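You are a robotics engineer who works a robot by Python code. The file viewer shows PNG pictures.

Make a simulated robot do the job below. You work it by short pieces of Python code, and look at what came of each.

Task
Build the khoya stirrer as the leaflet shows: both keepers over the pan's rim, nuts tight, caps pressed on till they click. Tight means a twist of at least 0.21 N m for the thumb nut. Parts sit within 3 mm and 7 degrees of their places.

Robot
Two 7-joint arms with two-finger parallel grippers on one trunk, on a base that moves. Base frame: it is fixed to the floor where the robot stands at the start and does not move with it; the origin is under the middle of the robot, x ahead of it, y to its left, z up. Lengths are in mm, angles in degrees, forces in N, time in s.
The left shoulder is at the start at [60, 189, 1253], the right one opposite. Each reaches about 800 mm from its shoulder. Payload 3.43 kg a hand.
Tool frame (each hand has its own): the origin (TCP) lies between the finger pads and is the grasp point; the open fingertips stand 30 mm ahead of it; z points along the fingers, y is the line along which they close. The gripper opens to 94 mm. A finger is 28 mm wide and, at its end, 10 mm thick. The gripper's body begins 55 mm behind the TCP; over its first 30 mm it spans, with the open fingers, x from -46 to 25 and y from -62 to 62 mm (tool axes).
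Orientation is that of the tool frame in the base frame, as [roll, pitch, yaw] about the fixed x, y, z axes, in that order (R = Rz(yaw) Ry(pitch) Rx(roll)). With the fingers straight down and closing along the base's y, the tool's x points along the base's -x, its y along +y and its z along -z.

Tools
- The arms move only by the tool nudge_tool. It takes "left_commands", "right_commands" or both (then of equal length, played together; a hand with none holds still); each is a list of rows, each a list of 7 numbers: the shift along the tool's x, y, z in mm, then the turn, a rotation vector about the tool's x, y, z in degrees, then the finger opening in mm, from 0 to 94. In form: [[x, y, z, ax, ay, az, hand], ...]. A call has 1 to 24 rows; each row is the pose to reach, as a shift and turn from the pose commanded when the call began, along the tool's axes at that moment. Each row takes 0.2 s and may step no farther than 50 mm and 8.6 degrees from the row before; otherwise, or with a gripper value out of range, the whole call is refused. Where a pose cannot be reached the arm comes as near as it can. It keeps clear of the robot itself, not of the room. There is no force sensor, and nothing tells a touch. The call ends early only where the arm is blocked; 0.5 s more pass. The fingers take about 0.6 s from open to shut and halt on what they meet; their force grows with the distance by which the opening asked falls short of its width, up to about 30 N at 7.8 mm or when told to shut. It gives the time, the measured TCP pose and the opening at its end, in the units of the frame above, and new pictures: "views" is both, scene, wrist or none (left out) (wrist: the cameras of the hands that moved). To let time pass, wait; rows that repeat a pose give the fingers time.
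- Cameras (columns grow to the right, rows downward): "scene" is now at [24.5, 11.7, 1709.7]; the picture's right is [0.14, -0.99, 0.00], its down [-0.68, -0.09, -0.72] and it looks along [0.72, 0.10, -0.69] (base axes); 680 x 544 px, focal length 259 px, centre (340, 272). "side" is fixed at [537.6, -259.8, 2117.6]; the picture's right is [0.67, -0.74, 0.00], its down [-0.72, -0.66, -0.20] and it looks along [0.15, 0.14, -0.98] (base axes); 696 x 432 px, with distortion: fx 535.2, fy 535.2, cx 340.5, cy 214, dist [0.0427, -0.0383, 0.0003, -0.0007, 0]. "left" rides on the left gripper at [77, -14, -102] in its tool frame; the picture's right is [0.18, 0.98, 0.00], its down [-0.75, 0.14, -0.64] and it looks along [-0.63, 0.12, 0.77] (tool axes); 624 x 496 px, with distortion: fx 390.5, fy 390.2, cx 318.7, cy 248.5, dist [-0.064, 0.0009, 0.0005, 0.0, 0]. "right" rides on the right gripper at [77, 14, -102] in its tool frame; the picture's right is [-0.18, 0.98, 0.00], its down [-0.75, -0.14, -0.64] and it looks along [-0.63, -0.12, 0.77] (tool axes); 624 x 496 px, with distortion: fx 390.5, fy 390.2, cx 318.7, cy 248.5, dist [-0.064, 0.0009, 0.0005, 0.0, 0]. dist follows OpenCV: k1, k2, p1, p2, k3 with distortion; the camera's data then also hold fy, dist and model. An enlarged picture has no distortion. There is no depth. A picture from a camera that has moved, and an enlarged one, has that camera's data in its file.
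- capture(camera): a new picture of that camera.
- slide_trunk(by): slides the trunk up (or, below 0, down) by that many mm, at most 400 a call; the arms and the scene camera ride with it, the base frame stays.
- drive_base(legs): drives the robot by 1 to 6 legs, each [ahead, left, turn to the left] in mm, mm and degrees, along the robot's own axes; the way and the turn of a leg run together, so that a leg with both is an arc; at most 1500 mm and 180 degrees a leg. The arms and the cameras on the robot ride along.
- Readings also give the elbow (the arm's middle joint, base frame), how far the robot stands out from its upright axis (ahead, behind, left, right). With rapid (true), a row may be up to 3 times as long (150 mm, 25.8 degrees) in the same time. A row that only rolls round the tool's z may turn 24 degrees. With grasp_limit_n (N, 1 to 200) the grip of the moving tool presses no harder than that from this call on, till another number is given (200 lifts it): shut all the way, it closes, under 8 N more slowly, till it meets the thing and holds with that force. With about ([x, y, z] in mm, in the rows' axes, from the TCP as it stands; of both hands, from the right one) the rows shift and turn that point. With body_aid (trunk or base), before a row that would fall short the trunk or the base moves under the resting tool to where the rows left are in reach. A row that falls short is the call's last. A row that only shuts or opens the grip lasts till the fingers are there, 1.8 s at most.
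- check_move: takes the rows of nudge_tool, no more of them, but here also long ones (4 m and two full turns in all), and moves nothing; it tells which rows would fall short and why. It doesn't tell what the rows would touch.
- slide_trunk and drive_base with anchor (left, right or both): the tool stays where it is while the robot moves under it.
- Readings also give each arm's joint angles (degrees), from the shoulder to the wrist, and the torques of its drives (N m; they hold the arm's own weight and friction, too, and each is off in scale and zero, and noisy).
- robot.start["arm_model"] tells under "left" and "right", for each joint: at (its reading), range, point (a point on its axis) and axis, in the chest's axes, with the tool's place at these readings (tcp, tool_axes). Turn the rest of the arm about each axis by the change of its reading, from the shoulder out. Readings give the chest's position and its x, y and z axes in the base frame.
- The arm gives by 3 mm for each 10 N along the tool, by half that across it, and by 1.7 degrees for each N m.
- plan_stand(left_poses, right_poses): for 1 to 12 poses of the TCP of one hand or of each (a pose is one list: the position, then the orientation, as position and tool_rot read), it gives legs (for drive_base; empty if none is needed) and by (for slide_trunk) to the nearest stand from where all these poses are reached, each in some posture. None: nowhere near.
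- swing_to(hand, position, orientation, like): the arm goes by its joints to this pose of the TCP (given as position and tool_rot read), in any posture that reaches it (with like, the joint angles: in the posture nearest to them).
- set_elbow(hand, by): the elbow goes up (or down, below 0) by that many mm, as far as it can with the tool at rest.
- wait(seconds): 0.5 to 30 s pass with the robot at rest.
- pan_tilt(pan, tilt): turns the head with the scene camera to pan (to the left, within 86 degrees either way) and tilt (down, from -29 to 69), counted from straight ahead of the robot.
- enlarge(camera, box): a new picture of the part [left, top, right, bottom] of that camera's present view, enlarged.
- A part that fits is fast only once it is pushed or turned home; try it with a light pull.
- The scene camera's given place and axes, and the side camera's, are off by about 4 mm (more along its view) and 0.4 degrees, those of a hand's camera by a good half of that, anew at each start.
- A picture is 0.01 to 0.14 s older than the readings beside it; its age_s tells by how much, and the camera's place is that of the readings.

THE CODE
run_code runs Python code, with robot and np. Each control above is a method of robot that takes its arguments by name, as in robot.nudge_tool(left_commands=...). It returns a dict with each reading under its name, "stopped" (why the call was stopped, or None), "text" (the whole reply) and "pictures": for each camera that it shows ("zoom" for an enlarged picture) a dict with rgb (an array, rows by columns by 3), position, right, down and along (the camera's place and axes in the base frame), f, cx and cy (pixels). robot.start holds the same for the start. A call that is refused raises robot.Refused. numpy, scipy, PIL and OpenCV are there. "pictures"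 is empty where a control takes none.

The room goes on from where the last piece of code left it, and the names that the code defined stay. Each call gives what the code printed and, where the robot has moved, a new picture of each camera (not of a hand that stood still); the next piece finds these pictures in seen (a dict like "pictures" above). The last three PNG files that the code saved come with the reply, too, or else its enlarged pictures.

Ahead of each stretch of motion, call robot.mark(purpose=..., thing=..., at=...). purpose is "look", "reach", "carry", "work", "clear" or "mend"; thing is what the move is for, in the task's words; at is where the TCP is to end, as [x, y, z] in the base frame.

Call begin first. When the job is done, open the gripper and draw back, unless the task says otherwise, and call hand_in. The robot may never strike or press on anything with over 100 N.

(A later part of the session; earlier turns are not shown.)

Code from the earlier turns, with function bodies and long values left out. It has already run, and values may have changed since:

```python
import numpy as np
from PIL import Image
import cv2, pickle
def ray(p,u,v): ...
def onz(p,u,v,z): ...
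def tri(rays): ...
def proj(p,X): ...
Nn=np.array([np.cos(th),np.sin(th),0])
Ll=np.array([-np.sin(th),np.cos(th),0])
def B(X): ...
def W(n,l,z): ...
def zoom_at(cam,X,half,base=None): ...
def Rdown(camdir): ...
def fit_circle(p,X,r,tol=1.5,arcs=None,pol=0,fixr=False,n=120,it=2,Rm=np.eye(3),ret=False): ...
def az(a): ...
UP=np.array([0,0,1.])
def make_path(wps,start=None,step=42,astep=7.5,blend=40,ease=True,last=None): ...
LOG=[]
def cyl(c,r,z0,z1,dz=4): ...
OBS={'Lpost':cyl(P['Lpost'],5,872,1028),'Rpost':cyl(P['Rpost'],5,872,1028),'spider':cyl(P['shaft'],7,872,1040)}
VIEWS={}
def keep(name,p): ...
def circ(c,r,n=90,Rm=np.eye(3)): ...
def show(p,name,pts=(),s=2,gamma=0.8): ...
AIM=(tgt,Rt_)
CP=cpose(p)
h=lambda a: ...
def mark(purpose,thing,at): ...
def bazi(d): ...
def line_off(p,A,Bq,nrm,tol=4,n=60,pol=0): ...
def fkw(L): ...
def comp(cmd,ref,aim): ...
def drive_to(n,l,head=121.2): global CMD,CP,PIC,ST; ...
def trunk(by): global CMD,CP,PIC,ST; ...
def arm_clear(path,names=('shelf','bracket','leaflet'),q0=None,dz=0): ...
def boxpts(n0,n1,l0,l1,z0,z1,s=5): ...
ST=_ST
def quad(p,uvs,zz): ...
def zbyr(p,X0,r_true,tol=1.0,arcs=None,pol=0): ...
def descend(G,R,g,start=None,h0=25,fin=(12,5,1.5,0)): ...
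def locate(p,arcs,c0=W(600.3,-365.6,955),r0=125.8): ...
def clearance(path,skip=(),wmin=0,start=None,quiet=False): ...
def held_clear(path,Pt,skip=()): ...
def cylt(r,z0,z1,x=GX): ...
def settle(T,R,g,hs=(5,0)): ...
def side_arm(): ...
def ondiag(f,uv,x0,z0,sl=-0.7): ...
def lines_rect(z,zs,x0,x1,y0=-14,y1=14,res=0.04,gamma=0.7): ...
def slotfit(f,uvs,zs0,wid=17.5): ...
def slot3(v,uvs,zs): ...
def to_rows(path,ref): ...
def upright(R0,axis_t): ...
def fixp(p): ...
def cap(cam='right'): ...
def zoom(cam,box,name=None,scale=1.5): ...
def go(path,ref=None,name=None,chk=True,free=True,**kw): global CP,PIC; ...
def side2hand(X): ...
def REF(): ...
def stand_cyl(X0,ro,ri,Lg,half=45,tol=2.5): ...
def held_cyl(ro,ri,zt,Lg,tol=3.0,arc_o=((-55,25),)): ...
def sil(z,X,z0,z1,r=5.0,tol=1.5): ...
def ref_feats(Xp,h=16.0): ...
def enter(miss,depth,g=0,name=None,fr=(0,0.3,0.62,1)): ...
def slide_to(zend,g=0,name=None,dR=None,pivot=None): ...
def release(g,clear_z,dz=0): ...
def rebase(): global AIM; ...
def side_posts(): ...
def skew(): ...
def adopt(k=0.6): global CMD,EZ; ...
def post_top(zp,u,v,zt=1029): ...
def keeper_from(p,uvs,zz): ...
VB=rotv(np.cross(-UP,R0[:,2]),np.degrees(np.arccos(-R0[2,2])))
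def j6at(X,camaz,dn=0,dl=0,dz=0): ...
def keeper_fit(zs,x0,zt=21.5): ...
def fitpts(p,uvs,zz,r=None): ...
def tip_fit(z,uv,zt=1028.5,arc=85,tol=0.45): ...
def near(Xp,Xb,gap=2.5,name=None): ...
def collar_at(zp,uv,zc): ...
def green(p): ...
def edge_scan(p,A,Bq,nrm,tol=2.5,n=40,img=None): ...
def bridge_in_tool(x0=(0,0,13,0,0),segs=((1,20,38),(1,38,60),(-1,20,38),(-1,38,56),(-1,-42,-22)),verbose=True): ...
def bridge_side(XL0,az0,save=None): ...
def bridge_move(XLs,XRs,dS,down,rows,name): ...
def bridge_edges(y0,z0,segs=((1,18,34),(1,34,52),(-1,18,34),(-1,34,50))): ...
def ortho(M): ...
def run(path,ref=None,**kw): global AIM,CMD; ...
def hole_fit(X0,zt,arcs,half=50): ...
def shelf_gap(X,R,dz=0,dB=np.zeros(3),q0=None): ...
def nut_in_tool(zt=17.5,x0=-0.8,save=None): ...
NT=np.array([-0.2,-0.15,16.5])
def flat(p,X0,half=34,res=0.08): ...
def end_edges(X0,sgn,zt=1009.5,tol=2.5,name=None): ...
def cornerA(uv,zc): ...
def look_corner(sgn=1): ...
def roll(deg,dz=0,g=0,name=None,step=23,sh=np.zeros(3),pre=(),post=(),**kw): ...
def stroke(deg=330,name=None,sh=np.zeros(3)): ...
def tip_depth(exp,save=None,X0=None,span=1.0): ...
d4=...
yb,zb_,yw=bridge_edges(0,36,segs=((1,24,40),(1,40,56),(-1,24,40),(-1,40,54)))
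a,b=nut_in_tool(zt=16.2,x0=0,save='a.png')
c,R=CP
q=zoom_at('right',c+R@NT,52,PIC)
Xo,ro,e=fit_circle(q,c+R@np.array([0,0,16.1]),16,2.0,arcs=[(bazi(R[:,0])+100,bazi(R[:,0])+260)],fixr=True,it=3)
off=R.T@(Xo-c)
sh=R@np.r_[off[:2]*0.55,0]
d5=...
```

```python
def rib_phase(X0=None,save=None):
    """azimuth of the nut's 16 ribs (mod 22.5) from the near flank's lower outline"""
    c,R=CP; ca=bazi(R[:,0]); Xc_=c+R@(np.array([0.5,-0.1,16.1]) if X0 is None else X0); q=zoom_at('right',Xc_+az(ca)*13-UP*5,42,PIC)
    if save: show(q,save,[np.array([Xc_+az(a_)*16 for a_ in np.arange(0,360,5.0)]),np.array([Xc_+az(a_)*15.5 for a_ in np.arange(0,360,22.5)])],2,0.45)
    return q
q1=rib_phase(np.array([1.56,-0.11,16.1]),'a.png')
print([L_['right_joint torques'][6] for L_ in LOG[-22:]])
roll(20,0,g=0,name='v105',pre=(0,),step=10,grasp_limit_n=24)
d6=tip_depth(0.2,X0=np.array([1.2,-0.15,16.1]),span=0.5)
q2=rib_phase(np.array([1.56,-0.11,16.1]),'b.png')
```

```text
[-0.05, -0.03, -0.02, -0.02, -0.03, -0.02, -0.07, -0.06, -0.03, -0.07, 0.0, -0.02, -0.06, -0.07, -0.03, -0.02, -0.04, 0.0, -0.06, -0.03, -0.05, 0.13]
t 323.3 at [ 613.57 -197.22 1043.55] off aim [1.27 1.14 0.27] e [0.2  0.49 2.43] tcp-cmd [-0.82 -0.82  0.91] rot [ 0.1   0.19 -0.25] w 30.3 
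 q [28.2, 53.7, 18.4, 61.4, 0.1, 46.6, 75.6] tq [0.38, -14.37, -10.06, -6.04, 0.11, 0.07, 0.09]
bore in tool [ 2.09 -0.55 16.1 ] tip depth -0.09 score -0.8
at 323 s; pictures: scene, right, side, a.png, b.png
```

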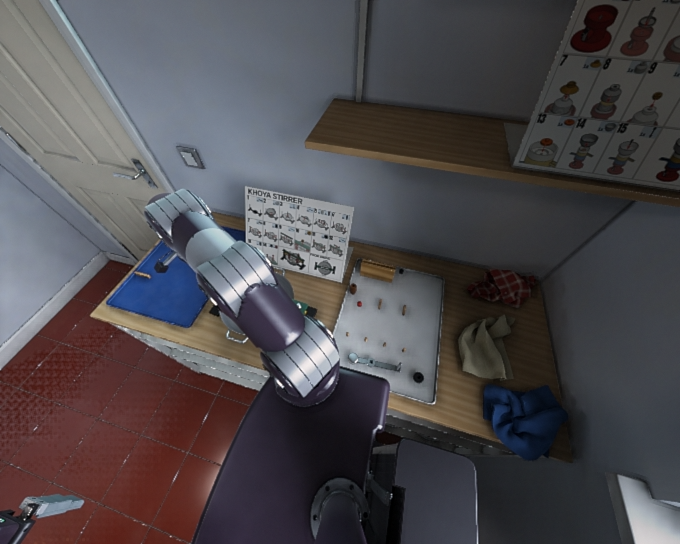

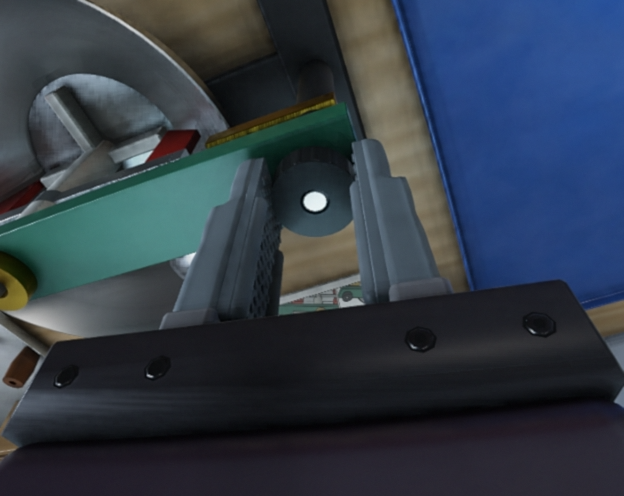

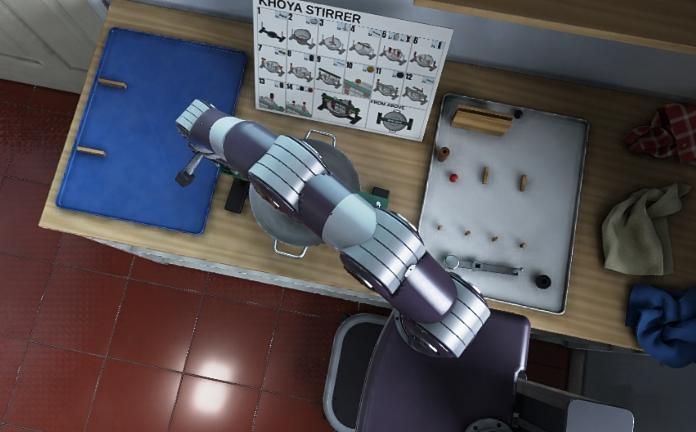

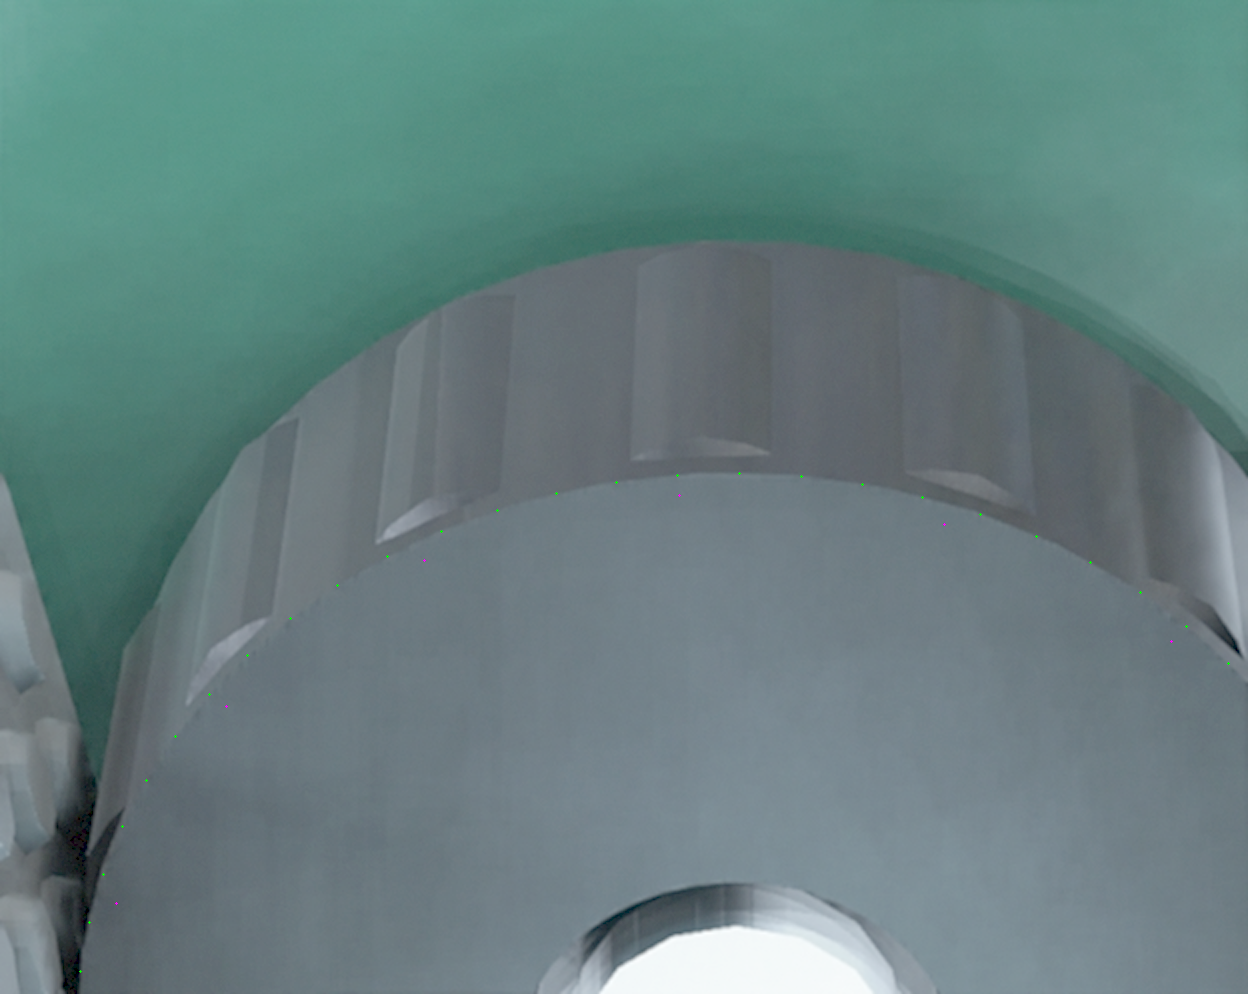

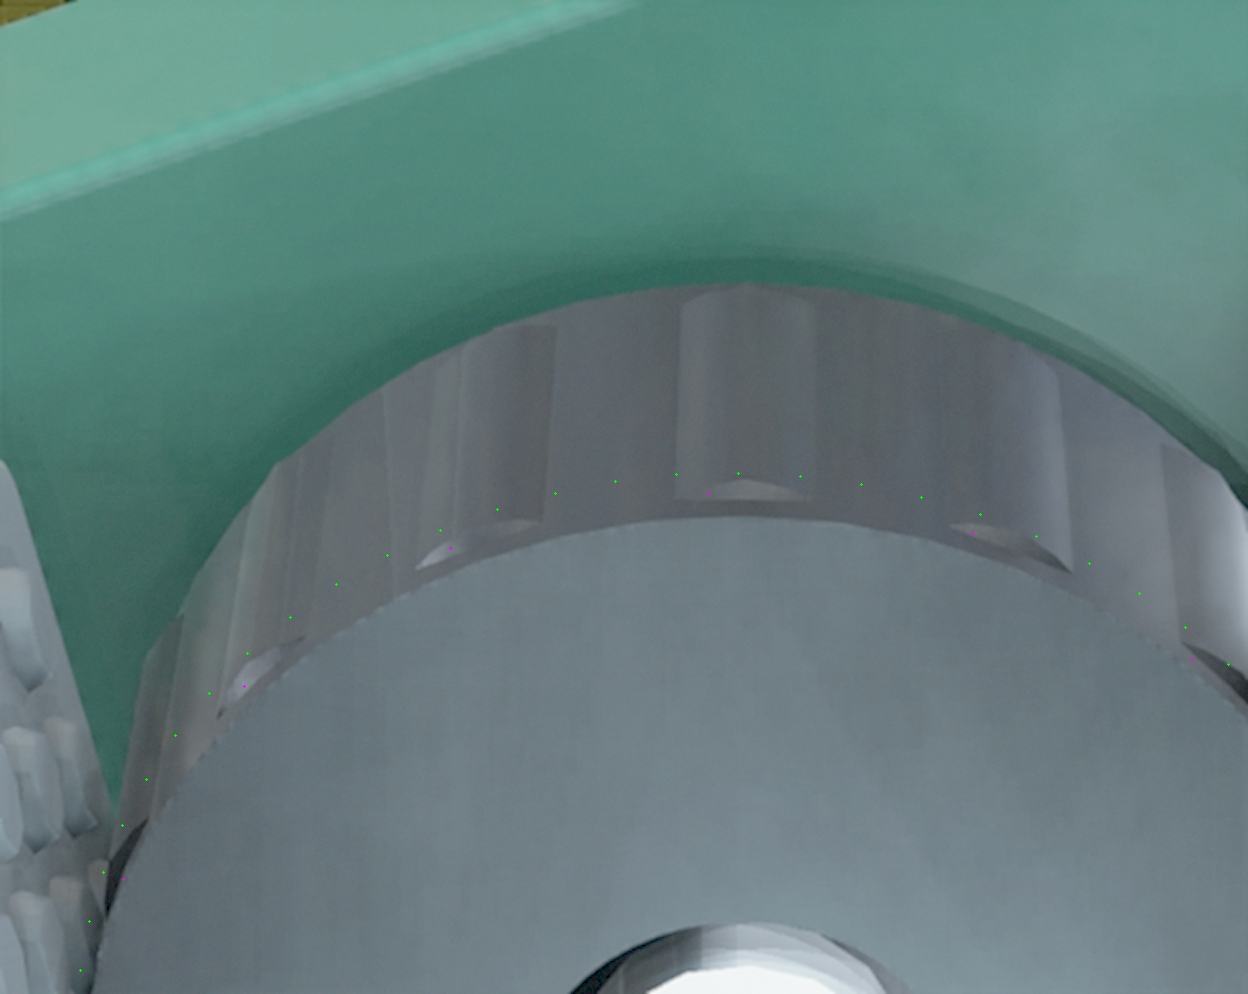

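```python
def nut_centre(x0=0.5):
    c,R=CP; ca=bazi(R[:,0]); q=zoom_at('right',c+R@NT,54,PIC)
    Xo,ro,e=fit_circle(q,c+R@np.array([x0,-0.1,16.1]),16.05,1.8,arcs=[(ca+180-55,ca+180+35)],fixr=True,it=3); return Xo,q
def ribs(save=None):
    """unrolled strip of the nut's near flank, azimuth in bench degrees"""
    c,R=CP; ca=bazi(R[:,0])%360; Xo,q=nut_centre(); q=zoom_at('right',Xo+az(ca)*12-UP*5,50,PIC)
    a=np.arange(round(ca)-50,round(ca)+42,0.1); zz=np.arange(0,14,0.1); A,Z=np.meshgrid(np.radians(a),zz)
    Pw=Xo+16*(np.outer(np.cos(A).ravel(),Nn)+np.outer(np.sin(A).ravel(),Ll))-np.outer(Z.ravel(),UP); uv=proj(q,Pw).astype(np.float32)
    im=cv2.remap(q['rgb'],uv[:,0].reshape(A.shape),uv[:,1].reshape(A.shape),cv2.INTER_CUBIC).astype(float).mean(2)
    im=np.clip((im-np.median(im))*6+128,0,255).astype(np.uint8); print('nut in tool',(R.T@(Xo-c)).round(2)); return a,im
def strips(S,name):
    lo=min(a[0] for a,_ in S); hi=max(a[-1] for a,_ in S); Wd=int(round((hi-lo)*10))+2; out=np.zeros((160*len(S),Wd),np.uint8)
    for i,(a,im) in enumerate(S): k=int(round((a[0]-lo)*10)); out[i*160:i*160+im.shape[0],k:k+im.shape[1]]=im
    out[:,::100]=np.where(np.arange(out.shape[0])[:,None]%160>140,255,out[:,::100]); Image.fromarray(out).save(name)
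S=[ribs()]; d6=tip_depth(0.2,X0=np.array([0.5,-0.1,16.1]),span=0.5)
roll(11,0,g=0,name='v106',step=6)
S.append(ribs()); d7=tip_depth(0.2,X0=np.array([0.5,-0.1,16.1]),span=0.5); strips(S,'a.png')
print([robot.capture(camera='right').get('right_joint torques') for _ in range(2)])
```

```text
nut in tool [ 0.6  -0.15 16.1 ]
bore in tool [ 0.47 -0.17 16.1 ] tip depth 0.27 score 605.0
t 324.1 at [ 613.73 -198.46 1042.48] off aim [ 1.42 -0.1  -0.8 ] e [ 0.36 -0.75  0.28] tcp-cmd [-0.83  0.71  1.51] rot [ 0.1   0.07 -0.38] w 29.2 
 q [28.3, 53.8, 18.3, 61.2, -0.1, 46.6, 86.4] tq [0.23, -15.16, -9.89, -5.7, 0.13, -0.09, 0.25]
nut in tool [ 1.34 -0.21 16.1 ]
bore in tool [ 1.21 -0.21 16.1 ] tip depth 0.3 score 647.9
[None, None]
at 324 s; pictures: scene, right, side, a.png
```

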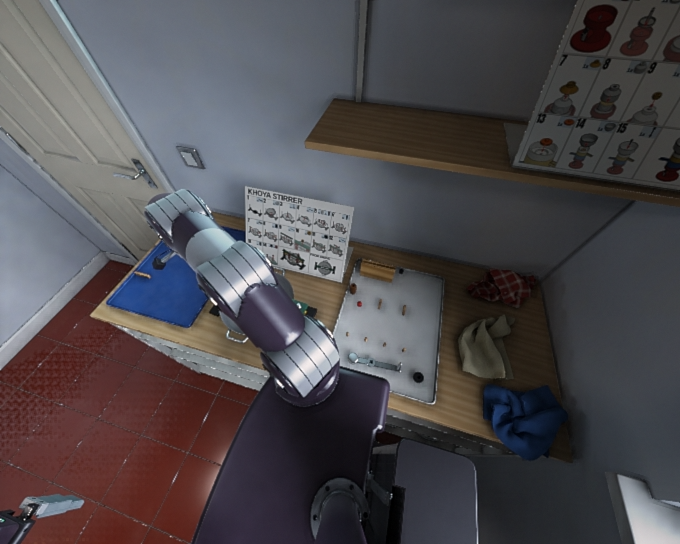

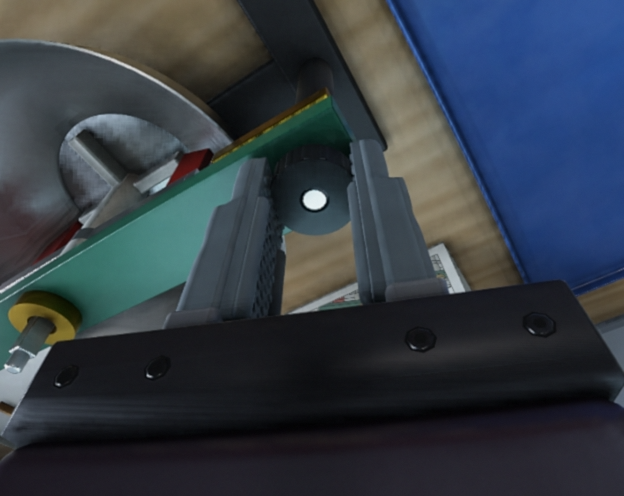

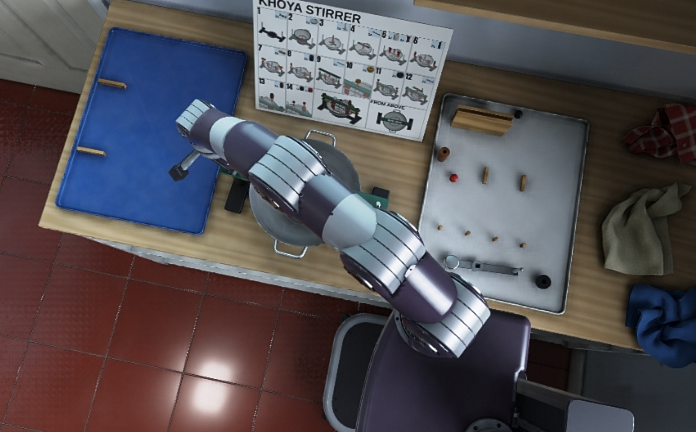

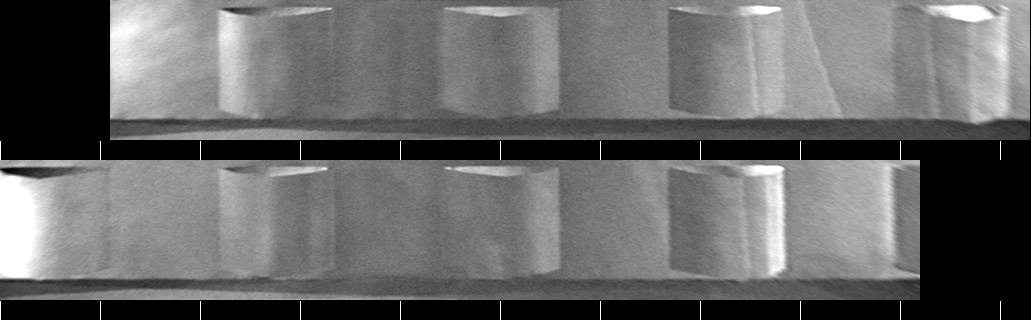

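```python
import inspect
print(B(ST['position']) if 'position' in ST else ST.keys())
```

```text
dict_keys(['stopped', 'text', 'time', 'left_position', 'left_tool_rot', 'left_grip_width', 'left_joint angles', 'left_joint torques', 'left_elbow', 'right_position', 'right_tool_rot', 'right_grip_width', 'right_joint angles', 'right_joint torques', 'right_elbow', "right joints allow a turn about the tool's z of", 'trunk travel left (down, up)', 'robot x, y, heading', 'stands out', 'chest position', 'chest axes', 'head pan, tilt', 'pictures'])
at 324 s; pictures: none, as the robot has not moved
```

```python
mark('work','thumb nut',CP[0])
roll(22,0,g=0,name='Ltight',step=11,pre=(0,),grasp_limit_n=200)
tip_depth(0.6,'a.png',span=0.7)
```

```text
t 325.0 at [ 613.22 -198.8  1043.29] off aim [ 0.91 -0.44  0.01] e [-0.15 -1.09  1.9 ] tcp-cmd [-1.26  0.97  1.41] rot [ 0.27 -0.06 -1.27] w 29.8 
 q [28.2, 54.1, 18.2, 60.9, 0.0, 47.0, 107.5] tq [0.51, -14.85, -10.45, -6.85, 0.49, -0.24, 0.45]
bore in tool [ 0.61 -0.16 16.5 ] tip depth 0.26 score 624.7
at 325 s; pictures: scene, right, side, a.png
```

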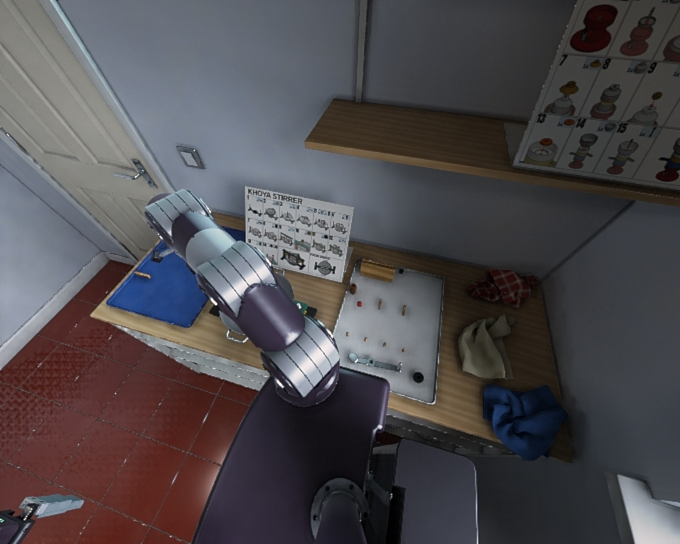

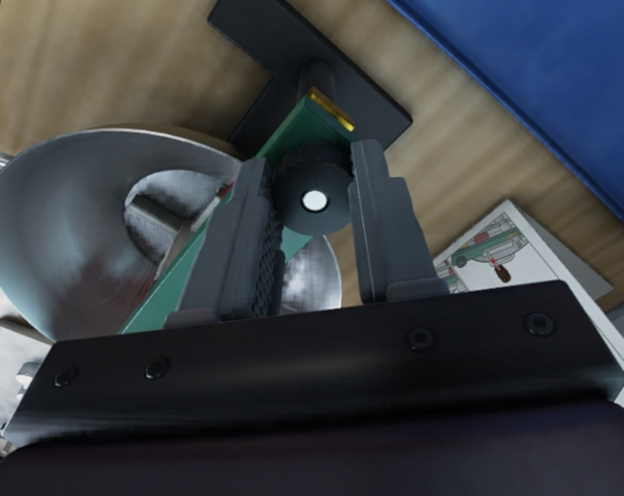

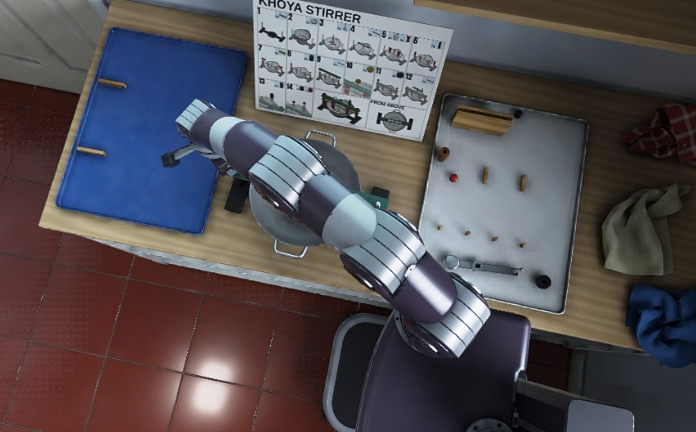

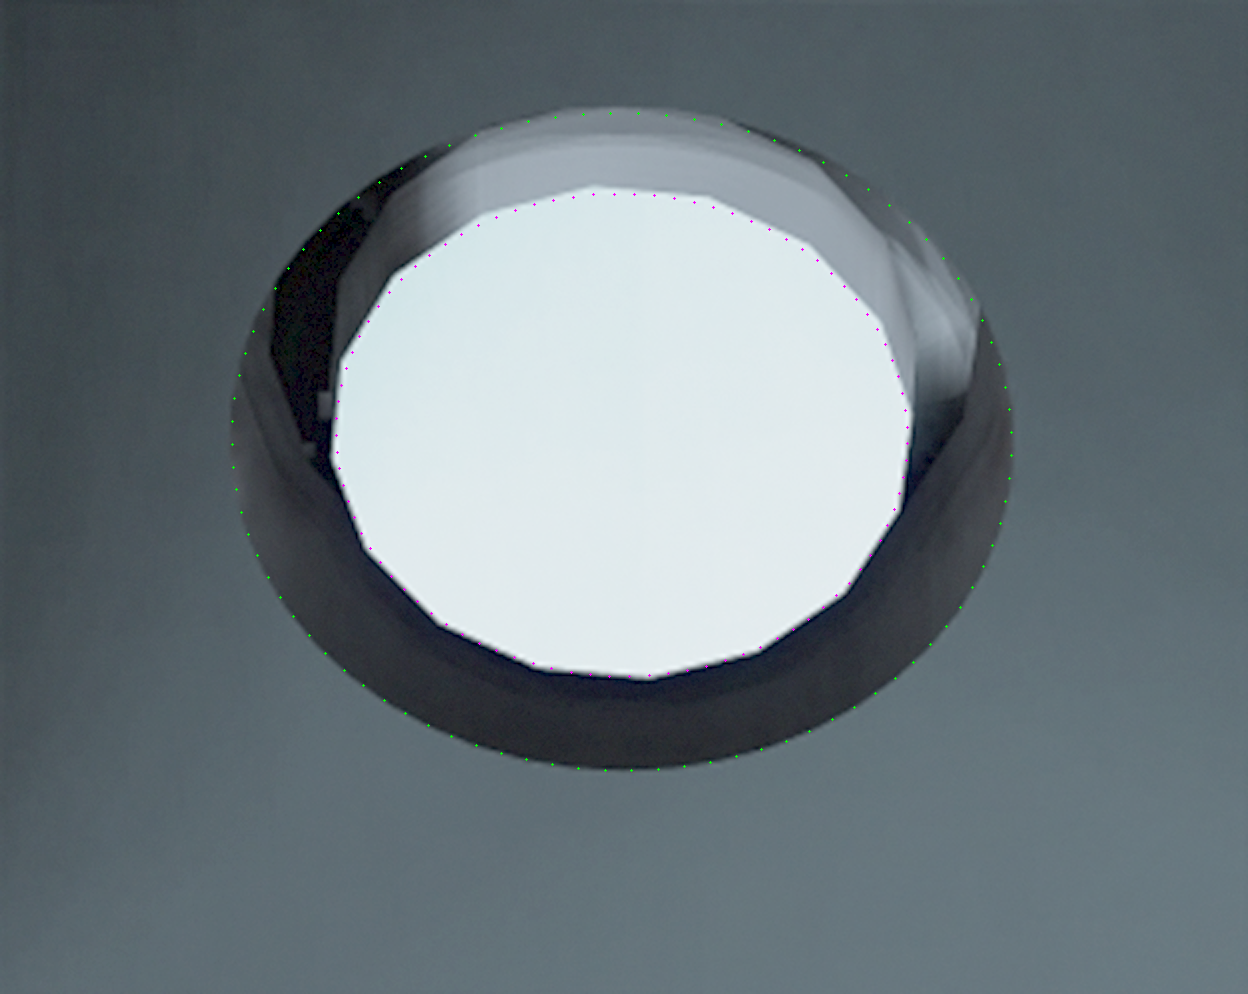

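```python
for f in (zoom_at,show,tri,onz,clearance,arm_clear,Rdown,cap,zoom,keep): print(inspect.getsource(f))
ps=cap('scene'); pd=cap('side')
X=W(518,-850,890)
z1=zoom_at('scene',X,50,ps); z2=zoom_at('side',X,70,pd)
show(z1,'a.png',None,2); show(z2,'b.png',None,2)
```

```text
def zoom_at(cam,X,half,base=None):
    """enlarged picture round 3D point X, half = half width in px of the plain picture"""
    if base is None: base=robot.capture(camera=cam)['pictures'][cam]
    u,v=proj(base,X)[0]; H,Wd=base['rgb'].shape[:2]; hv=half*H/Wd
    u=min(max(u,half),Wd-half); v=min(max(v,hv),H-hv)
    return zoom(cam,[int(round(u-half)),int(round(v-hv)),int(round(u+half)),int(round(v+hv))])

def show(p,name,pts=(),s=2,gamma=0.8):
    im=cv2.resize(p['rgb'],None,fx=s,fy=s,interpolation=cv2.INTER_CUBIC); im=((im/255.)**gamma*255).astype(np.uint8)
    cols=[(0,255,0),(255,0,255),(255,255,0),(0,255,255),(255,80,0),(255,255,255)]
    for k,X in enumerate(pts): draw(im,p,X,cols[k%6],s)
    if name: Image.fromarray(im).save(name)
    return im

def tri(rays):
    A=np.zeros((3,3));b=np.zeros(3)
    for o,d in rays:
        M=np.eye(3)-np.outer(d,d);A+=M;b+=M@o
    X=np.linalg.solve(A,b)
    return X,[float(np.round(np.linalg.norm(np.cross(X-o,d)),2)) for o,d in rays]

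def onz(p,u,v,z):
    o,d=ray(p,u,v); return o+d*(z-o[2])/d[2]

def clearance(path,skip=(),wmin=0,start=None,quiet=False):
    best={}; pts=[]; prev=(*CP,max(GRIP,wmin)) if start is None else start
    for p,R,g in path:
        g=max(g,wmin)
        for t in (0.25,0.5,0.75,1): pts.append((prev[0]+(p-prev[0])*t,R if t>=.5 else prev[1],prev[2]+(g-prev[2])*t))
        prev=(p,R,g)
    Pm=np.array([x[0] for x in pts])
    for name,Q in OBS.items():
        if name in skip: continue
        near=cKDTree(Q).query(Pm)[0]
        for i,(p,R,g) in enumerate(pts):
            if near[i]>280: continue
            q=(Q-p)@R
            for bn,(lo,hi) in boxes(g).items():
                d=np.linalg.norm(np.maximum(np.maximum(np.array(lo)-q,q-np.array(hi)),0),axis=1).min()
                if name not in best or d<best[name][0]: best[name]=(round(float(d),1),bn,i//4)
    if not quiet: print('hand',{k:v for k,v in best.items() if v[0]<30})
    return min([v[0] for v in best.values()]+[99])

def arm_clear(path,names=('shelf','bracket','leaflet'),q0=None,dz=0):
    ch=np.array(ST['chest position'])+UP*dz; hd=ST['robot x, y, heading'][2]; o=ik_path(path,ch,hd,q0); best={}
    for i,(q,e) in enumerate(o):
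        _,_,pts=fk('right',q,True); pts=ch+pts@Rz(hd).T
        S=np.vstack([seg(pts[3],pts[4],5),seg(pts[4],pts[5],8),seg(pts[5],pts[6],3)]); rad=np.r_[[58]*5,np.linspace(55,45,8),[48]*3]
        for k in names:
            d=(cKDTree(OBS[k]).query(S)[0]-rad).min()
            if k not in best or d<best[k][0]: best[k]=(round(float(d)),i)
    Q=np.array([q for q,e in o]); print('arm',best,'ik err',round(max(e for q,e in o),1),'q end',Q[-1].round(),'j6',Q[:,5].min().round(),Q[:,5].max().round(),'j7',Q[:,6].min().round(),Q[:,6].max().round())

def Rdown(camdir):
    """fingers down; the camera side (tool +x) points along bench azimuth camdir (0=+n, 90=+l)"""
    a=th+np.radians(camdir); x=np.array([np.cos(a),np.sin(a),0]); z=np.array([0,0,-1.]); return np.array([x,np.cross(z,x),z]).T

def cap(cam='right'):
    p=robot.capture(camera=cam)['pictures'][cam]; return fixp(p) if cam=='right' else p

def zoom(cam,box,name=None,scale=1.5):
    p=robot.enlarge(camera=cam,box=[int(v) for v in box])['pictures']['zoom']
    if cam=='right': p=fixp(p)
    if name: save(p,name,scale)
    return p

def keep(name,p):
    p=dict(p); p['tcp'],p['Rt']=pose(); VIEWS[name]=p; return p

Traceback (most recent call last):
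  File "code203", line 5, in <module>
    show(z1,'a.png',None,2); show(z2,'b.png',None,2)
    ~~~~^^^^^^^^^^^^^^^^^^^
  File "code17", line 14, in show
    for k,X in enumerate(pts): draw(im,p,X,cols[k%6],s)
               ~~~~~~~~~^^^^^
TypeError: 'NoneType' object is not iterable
at 325 s; pictures: 852_zoom.png, 853_zoom.png
```

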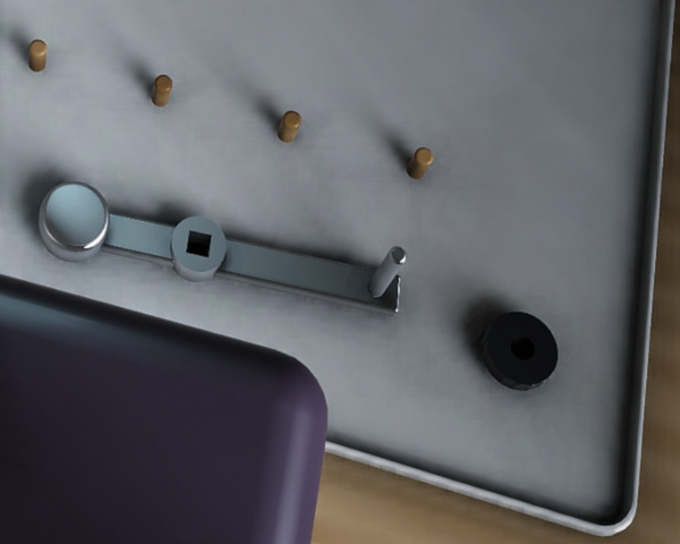

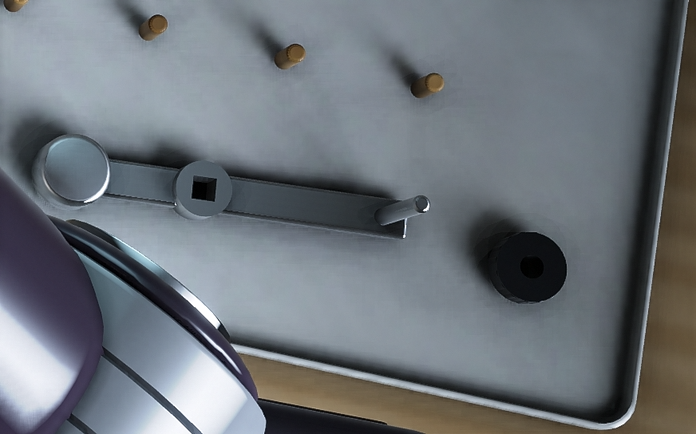

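```python
pp={'cw':((74,214),(76,168)),'hub':((199,244),(204,188)),'pintop':((398,255),(421,204)),'pinbase':((379,287),(385,216)),'endn':((397,308),(404,234)),'nut':((522,348),(532,267))}
for k,(a,b) in pp.items():
    X,e=tri([ray(z1,*a),ray(z2,*b)]); print(k,B(X),e, 'scene@884',B(onz(z1,*a,884)),'side@884',B(onz(z2,*b,884)))
print(list(OBS))
print(VB, B(CP[0]), bazi(CP[1][:,0]))
```

```text
cw [ 514.52 -723.67  887.8 ] [1.56, 1.56] scene@884 [ 514.32 -722.7   884.  ] side@884 [ 516.41 -725.3   884.  ]
hub [ 518.29 -784.76  880.16] [1.23, 1.23] scene@884 [ 516.08 -783.85  884.  ] side@884 [ 518.67 -784.69  884.  ]
pintop [ 523.74 -871.38  922.52] [0.74, 0.74] scene@884 [ 535.81 -876.62  884.  ] side@884 [ 530.69 -883.91  884.  ]
pinbase [ 524.04 -872.58  868.16] [0.64, 0.64] scene@884 [ 518.66 -869.88  884.  ] side@884 [ 521.98 -868.34  884.  ]
endn [ 517.55 -882.83  865.76] [0.97, 0.97] scene@884 [ 511.32 -879.35  884.  ] side@884 [ 515.45 -877.98  884.  ]
nut [ 513.02 -941.21  871.43] [0.96, 0.96] scene@884 [ 508.59 -937.69  884.  ] side@884 [ 511.78 -937.54  884.  ]
['Lpost', 'Rpost', 'leaflet', 'shelf', 'pan', 'shaft', 'bracket', 'rack', 'grip', 'capK', 'capR', 'nut1', 'arm', 'whiteon', 'blade1', 'blade2', 'longL', 'longR', 'peg1', 'peg2', 'peg3', 'peg4', 'blk1', 'blk2', 'keepR', 'keepL', 'shortL', 'shortR', 'bridge', 'bushon', 'leafback']
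[[ 1. -0. -0.]
 [-0.  1. -0.]
 [ 0.  0.  1.]] [ 613.22 -198.8  1043.29] 134.2691863693663
at 325 s; pictures: none, as the robot has not moved
```

```python
OBS['crank']=np.vstack([cyl(W(515.5,-724,0),17,865,890),cyl(W(518.5,-784.5,0),13,865,884),cyl(W(524,-872,0),4,865,925),boxpts(510,532,-884,-724,865,873)])
OBS['nutL']=cyl(W(613,-198.5,0),16,1009,1028)
Rn=VB@Rdown(275)
dv=W(183,-886,0)-np.r_[ST['robot x, y, heading'][:2],0]; print(B(dv))
Hn=W(512,-937.3,968)-dv
p0,R0=AIM
pa=[(p0,R0,44)]+[(p0+UP*x,R0,44) for x in (10,32)]
Rm=VB@Rdown(140)
pa+=make_path([(p0+UP*62,Rm,46),(W(560,-470,1112),VB@Rdown(200),50),(W(528,-640,1085),VB@Rdown(243),50),(Hn+UP*25,VB@Rdown(270),50),(Hn,Rn,50)],start=pa[-1],astep=11)
print(len(pa))
clearance(pa,skip=('nutL',)); clearance(pa[3:],start=pa[2]); arm_clear(pa)
```

```text
[  -0.77 -173.67    0.  ]
20
hand {'Lpost': (0.0, 'f2', 0), 'shortL': (15.7, 'f1', 0), 'bridge': (3.6, 'f1', 0)}
hand {'Lpost': (26.8, 'f2', 0), 'nutL': (23.0, 'f1', 0)}
arm {'shelf': (190, 16), 'bracket': (250, 15), 'leaflet': (252, 0)} ik err 0.7 q end [ 129.   20.   60.  115.    1.  -15. -135.] j6 -15.0 51.0 j7 -135.0 109.0
at 325 s; pictures: none, as the robot has not moved
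```

```python
mark('reach','thumb nut',W(512,-937.3,900))
try:
    go(pa,ref=AIM,name='overcrank')
except robot.Refused as e:
    print('refused',e)
else:
    show(zoom_at('right',W(520,-790,884),200,PIC),'a.png',[],2)
```

```text
refused row 5 steps farther than a row can; nothing moved
at 325 s; pictures: scene, side
```

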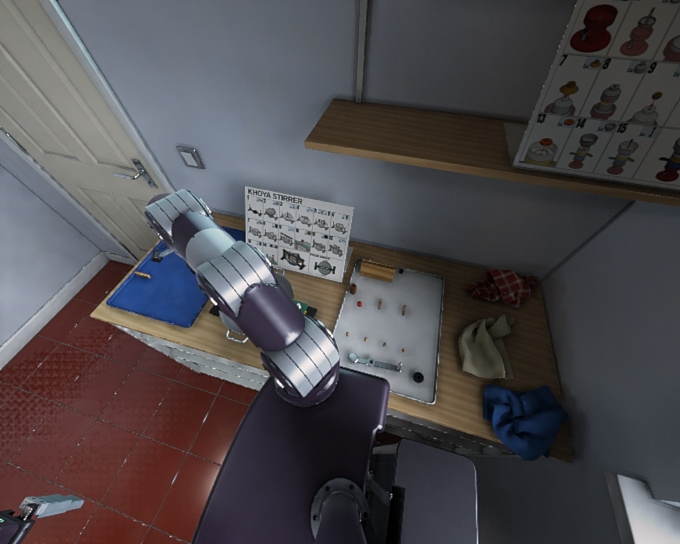

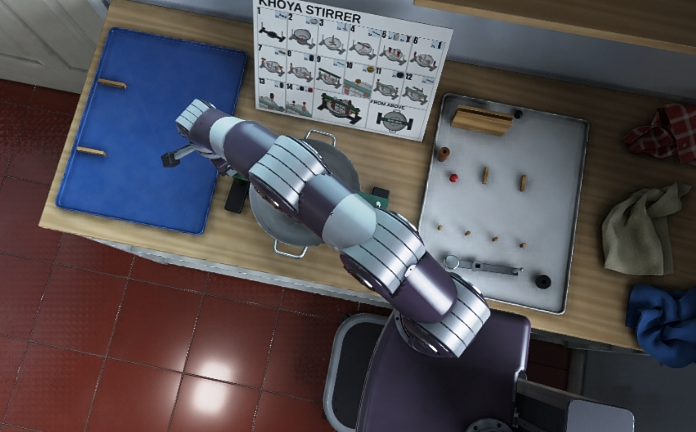

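```python
p0,R0=AIM
pa=[(p0,R0,44)]+[(p0+UP*x,R0,44) for x in (10,32)]
pa+=make_path([(p0+UP*62,Rm,46),(W(560,-470,1112),VB@Rdown(200),50),(W(528,-640,1085),VB@Rdown(243),50),(Hn+UP*25,VB@Rdown(270),50),(Hn,Rn,50)],start=pa[-1],astep=8.3,step=45)
print(len(pa)); clearance(pa[3:],start=pa[2]); arm_clear(pa)
go(pa,ref=AIM,name='overcrank')
show(zoom_at('right',W(520,-790,884),200,PIC),'a.png',[],2)
```

```text
22
hand {'Lpost': (26.0, 'f2', 0), 'nutL': (22.5, 'f1', 0)}
arm {'shelf': (188, 18), 'bracket': (248, 17), 'leaflet': (252, 0)} ik err 0.7 q end [ 129.   21.   59.  115.    1.  -15. -135.] j6 -15.0 51.0 j7 -135.0 109.0
t 330.7 at [ 513.88 -763.31  967.69] off aim [ 1.11  0.32 -0.31] e [ 0.05 -0.33  1.27] tcp-cmd [-0.71 -1.63 -1.11] rot [ 0.04 -0.13 -0.22] w 49.8 
 q [129.3, 20.3, 59.2, 115.3, -1.0, -14.8, -133.4] tq [-0.1, -6.98, -5.28, 0.87, -0.04, -0.06, -0.02]
at 331 s; pictures: scene, right, side, a.png
```

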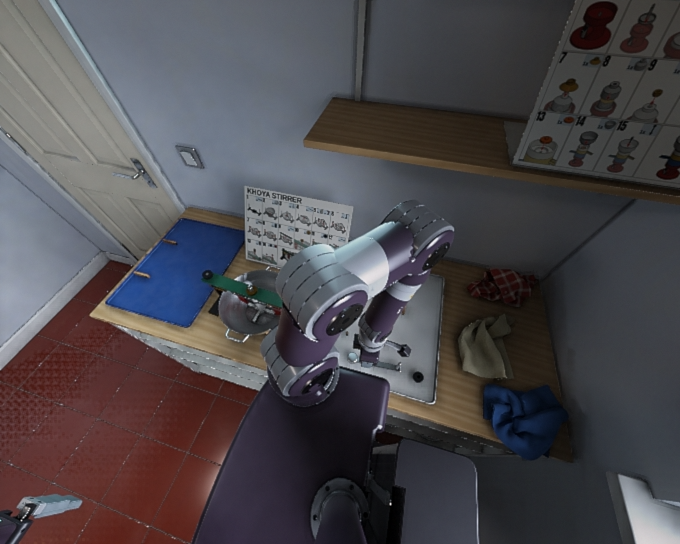

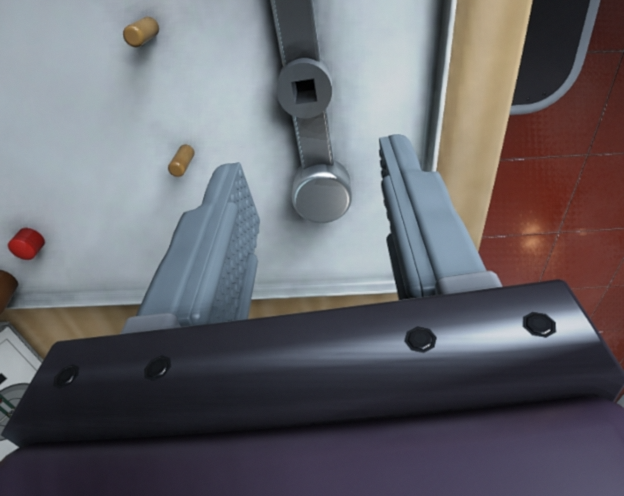

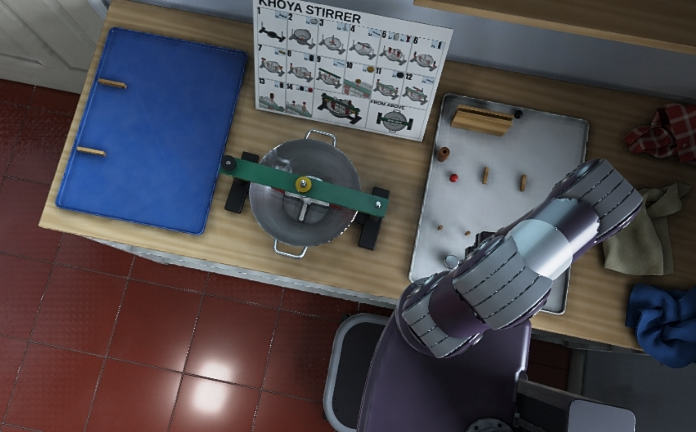

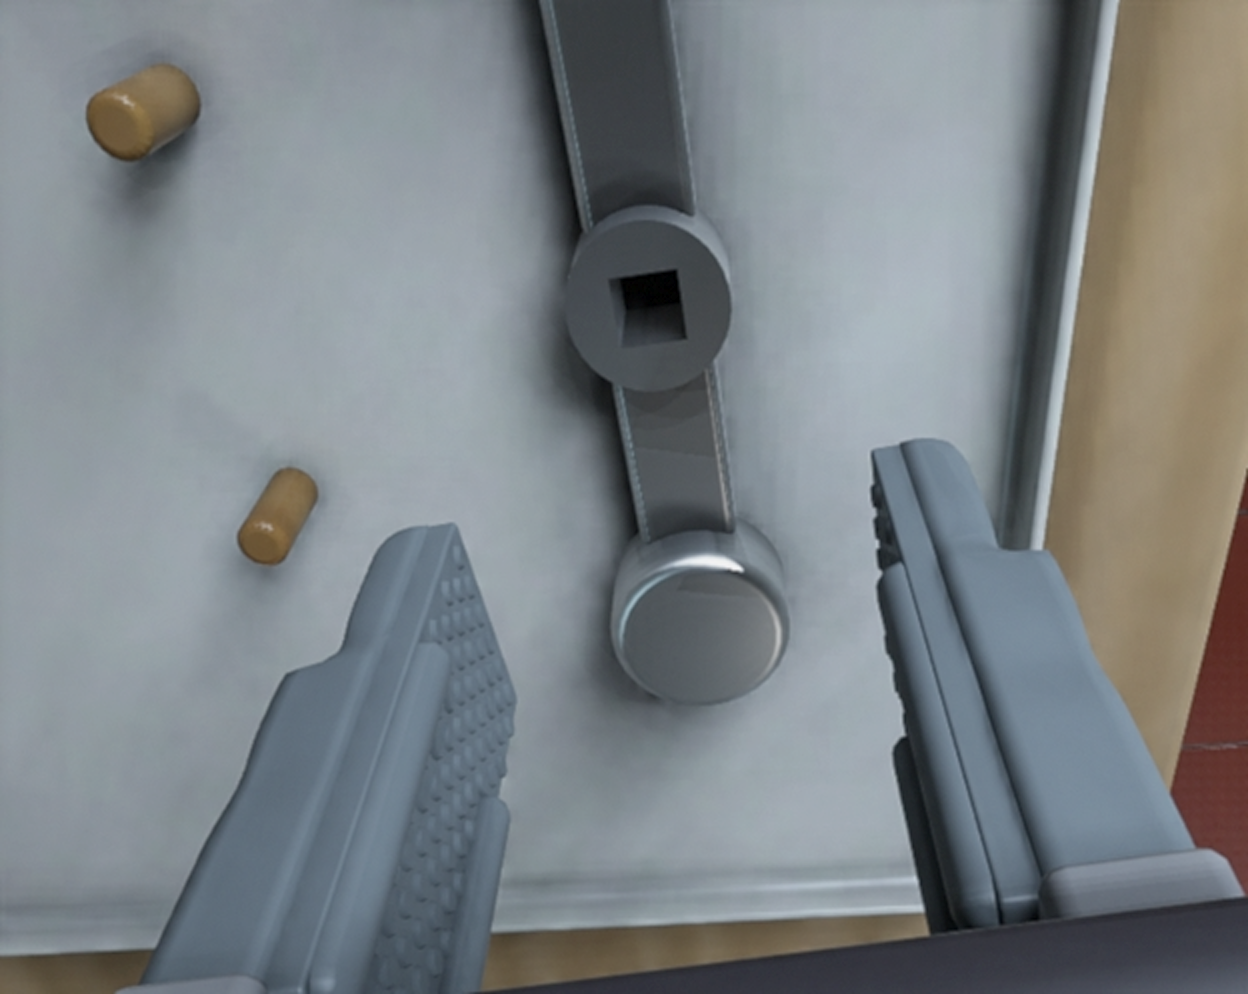

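```python
VIEWS['hubA']=zoom_at('right',W(518.5,-784.5,882),52,PIC); VIEWS['cwA']=zoom_at('right',W(515.5,-724,886),52,PIC); VIEWS['capRA']=zoom_at('right',W(719,-697,875),52,PIC); VIEWS['crankA']=zoom_at('right',W(520,-790,884),200,PIC)
show(VIEWS['hubA'],'a.png',[],2); show(VIEWS['capRA'],'b.png',[],2)
drive_to(183,-886,121.3)
q=zoom_at('right',W(512,-937.3,883),70,PIC); show(q,'c.png',[circ(W(512,-937.3,883),16)],2,0.5)
```

```text
drive None  [ 182.1  -889.02    0.  ] 121.4 stands out [425.0, 249.0, 259.0, 429.0]
hand [ 513.84 -941.92  966.05]
at 333 s; pictures: scene, right, left, side, a.png, b.png, c.png
```

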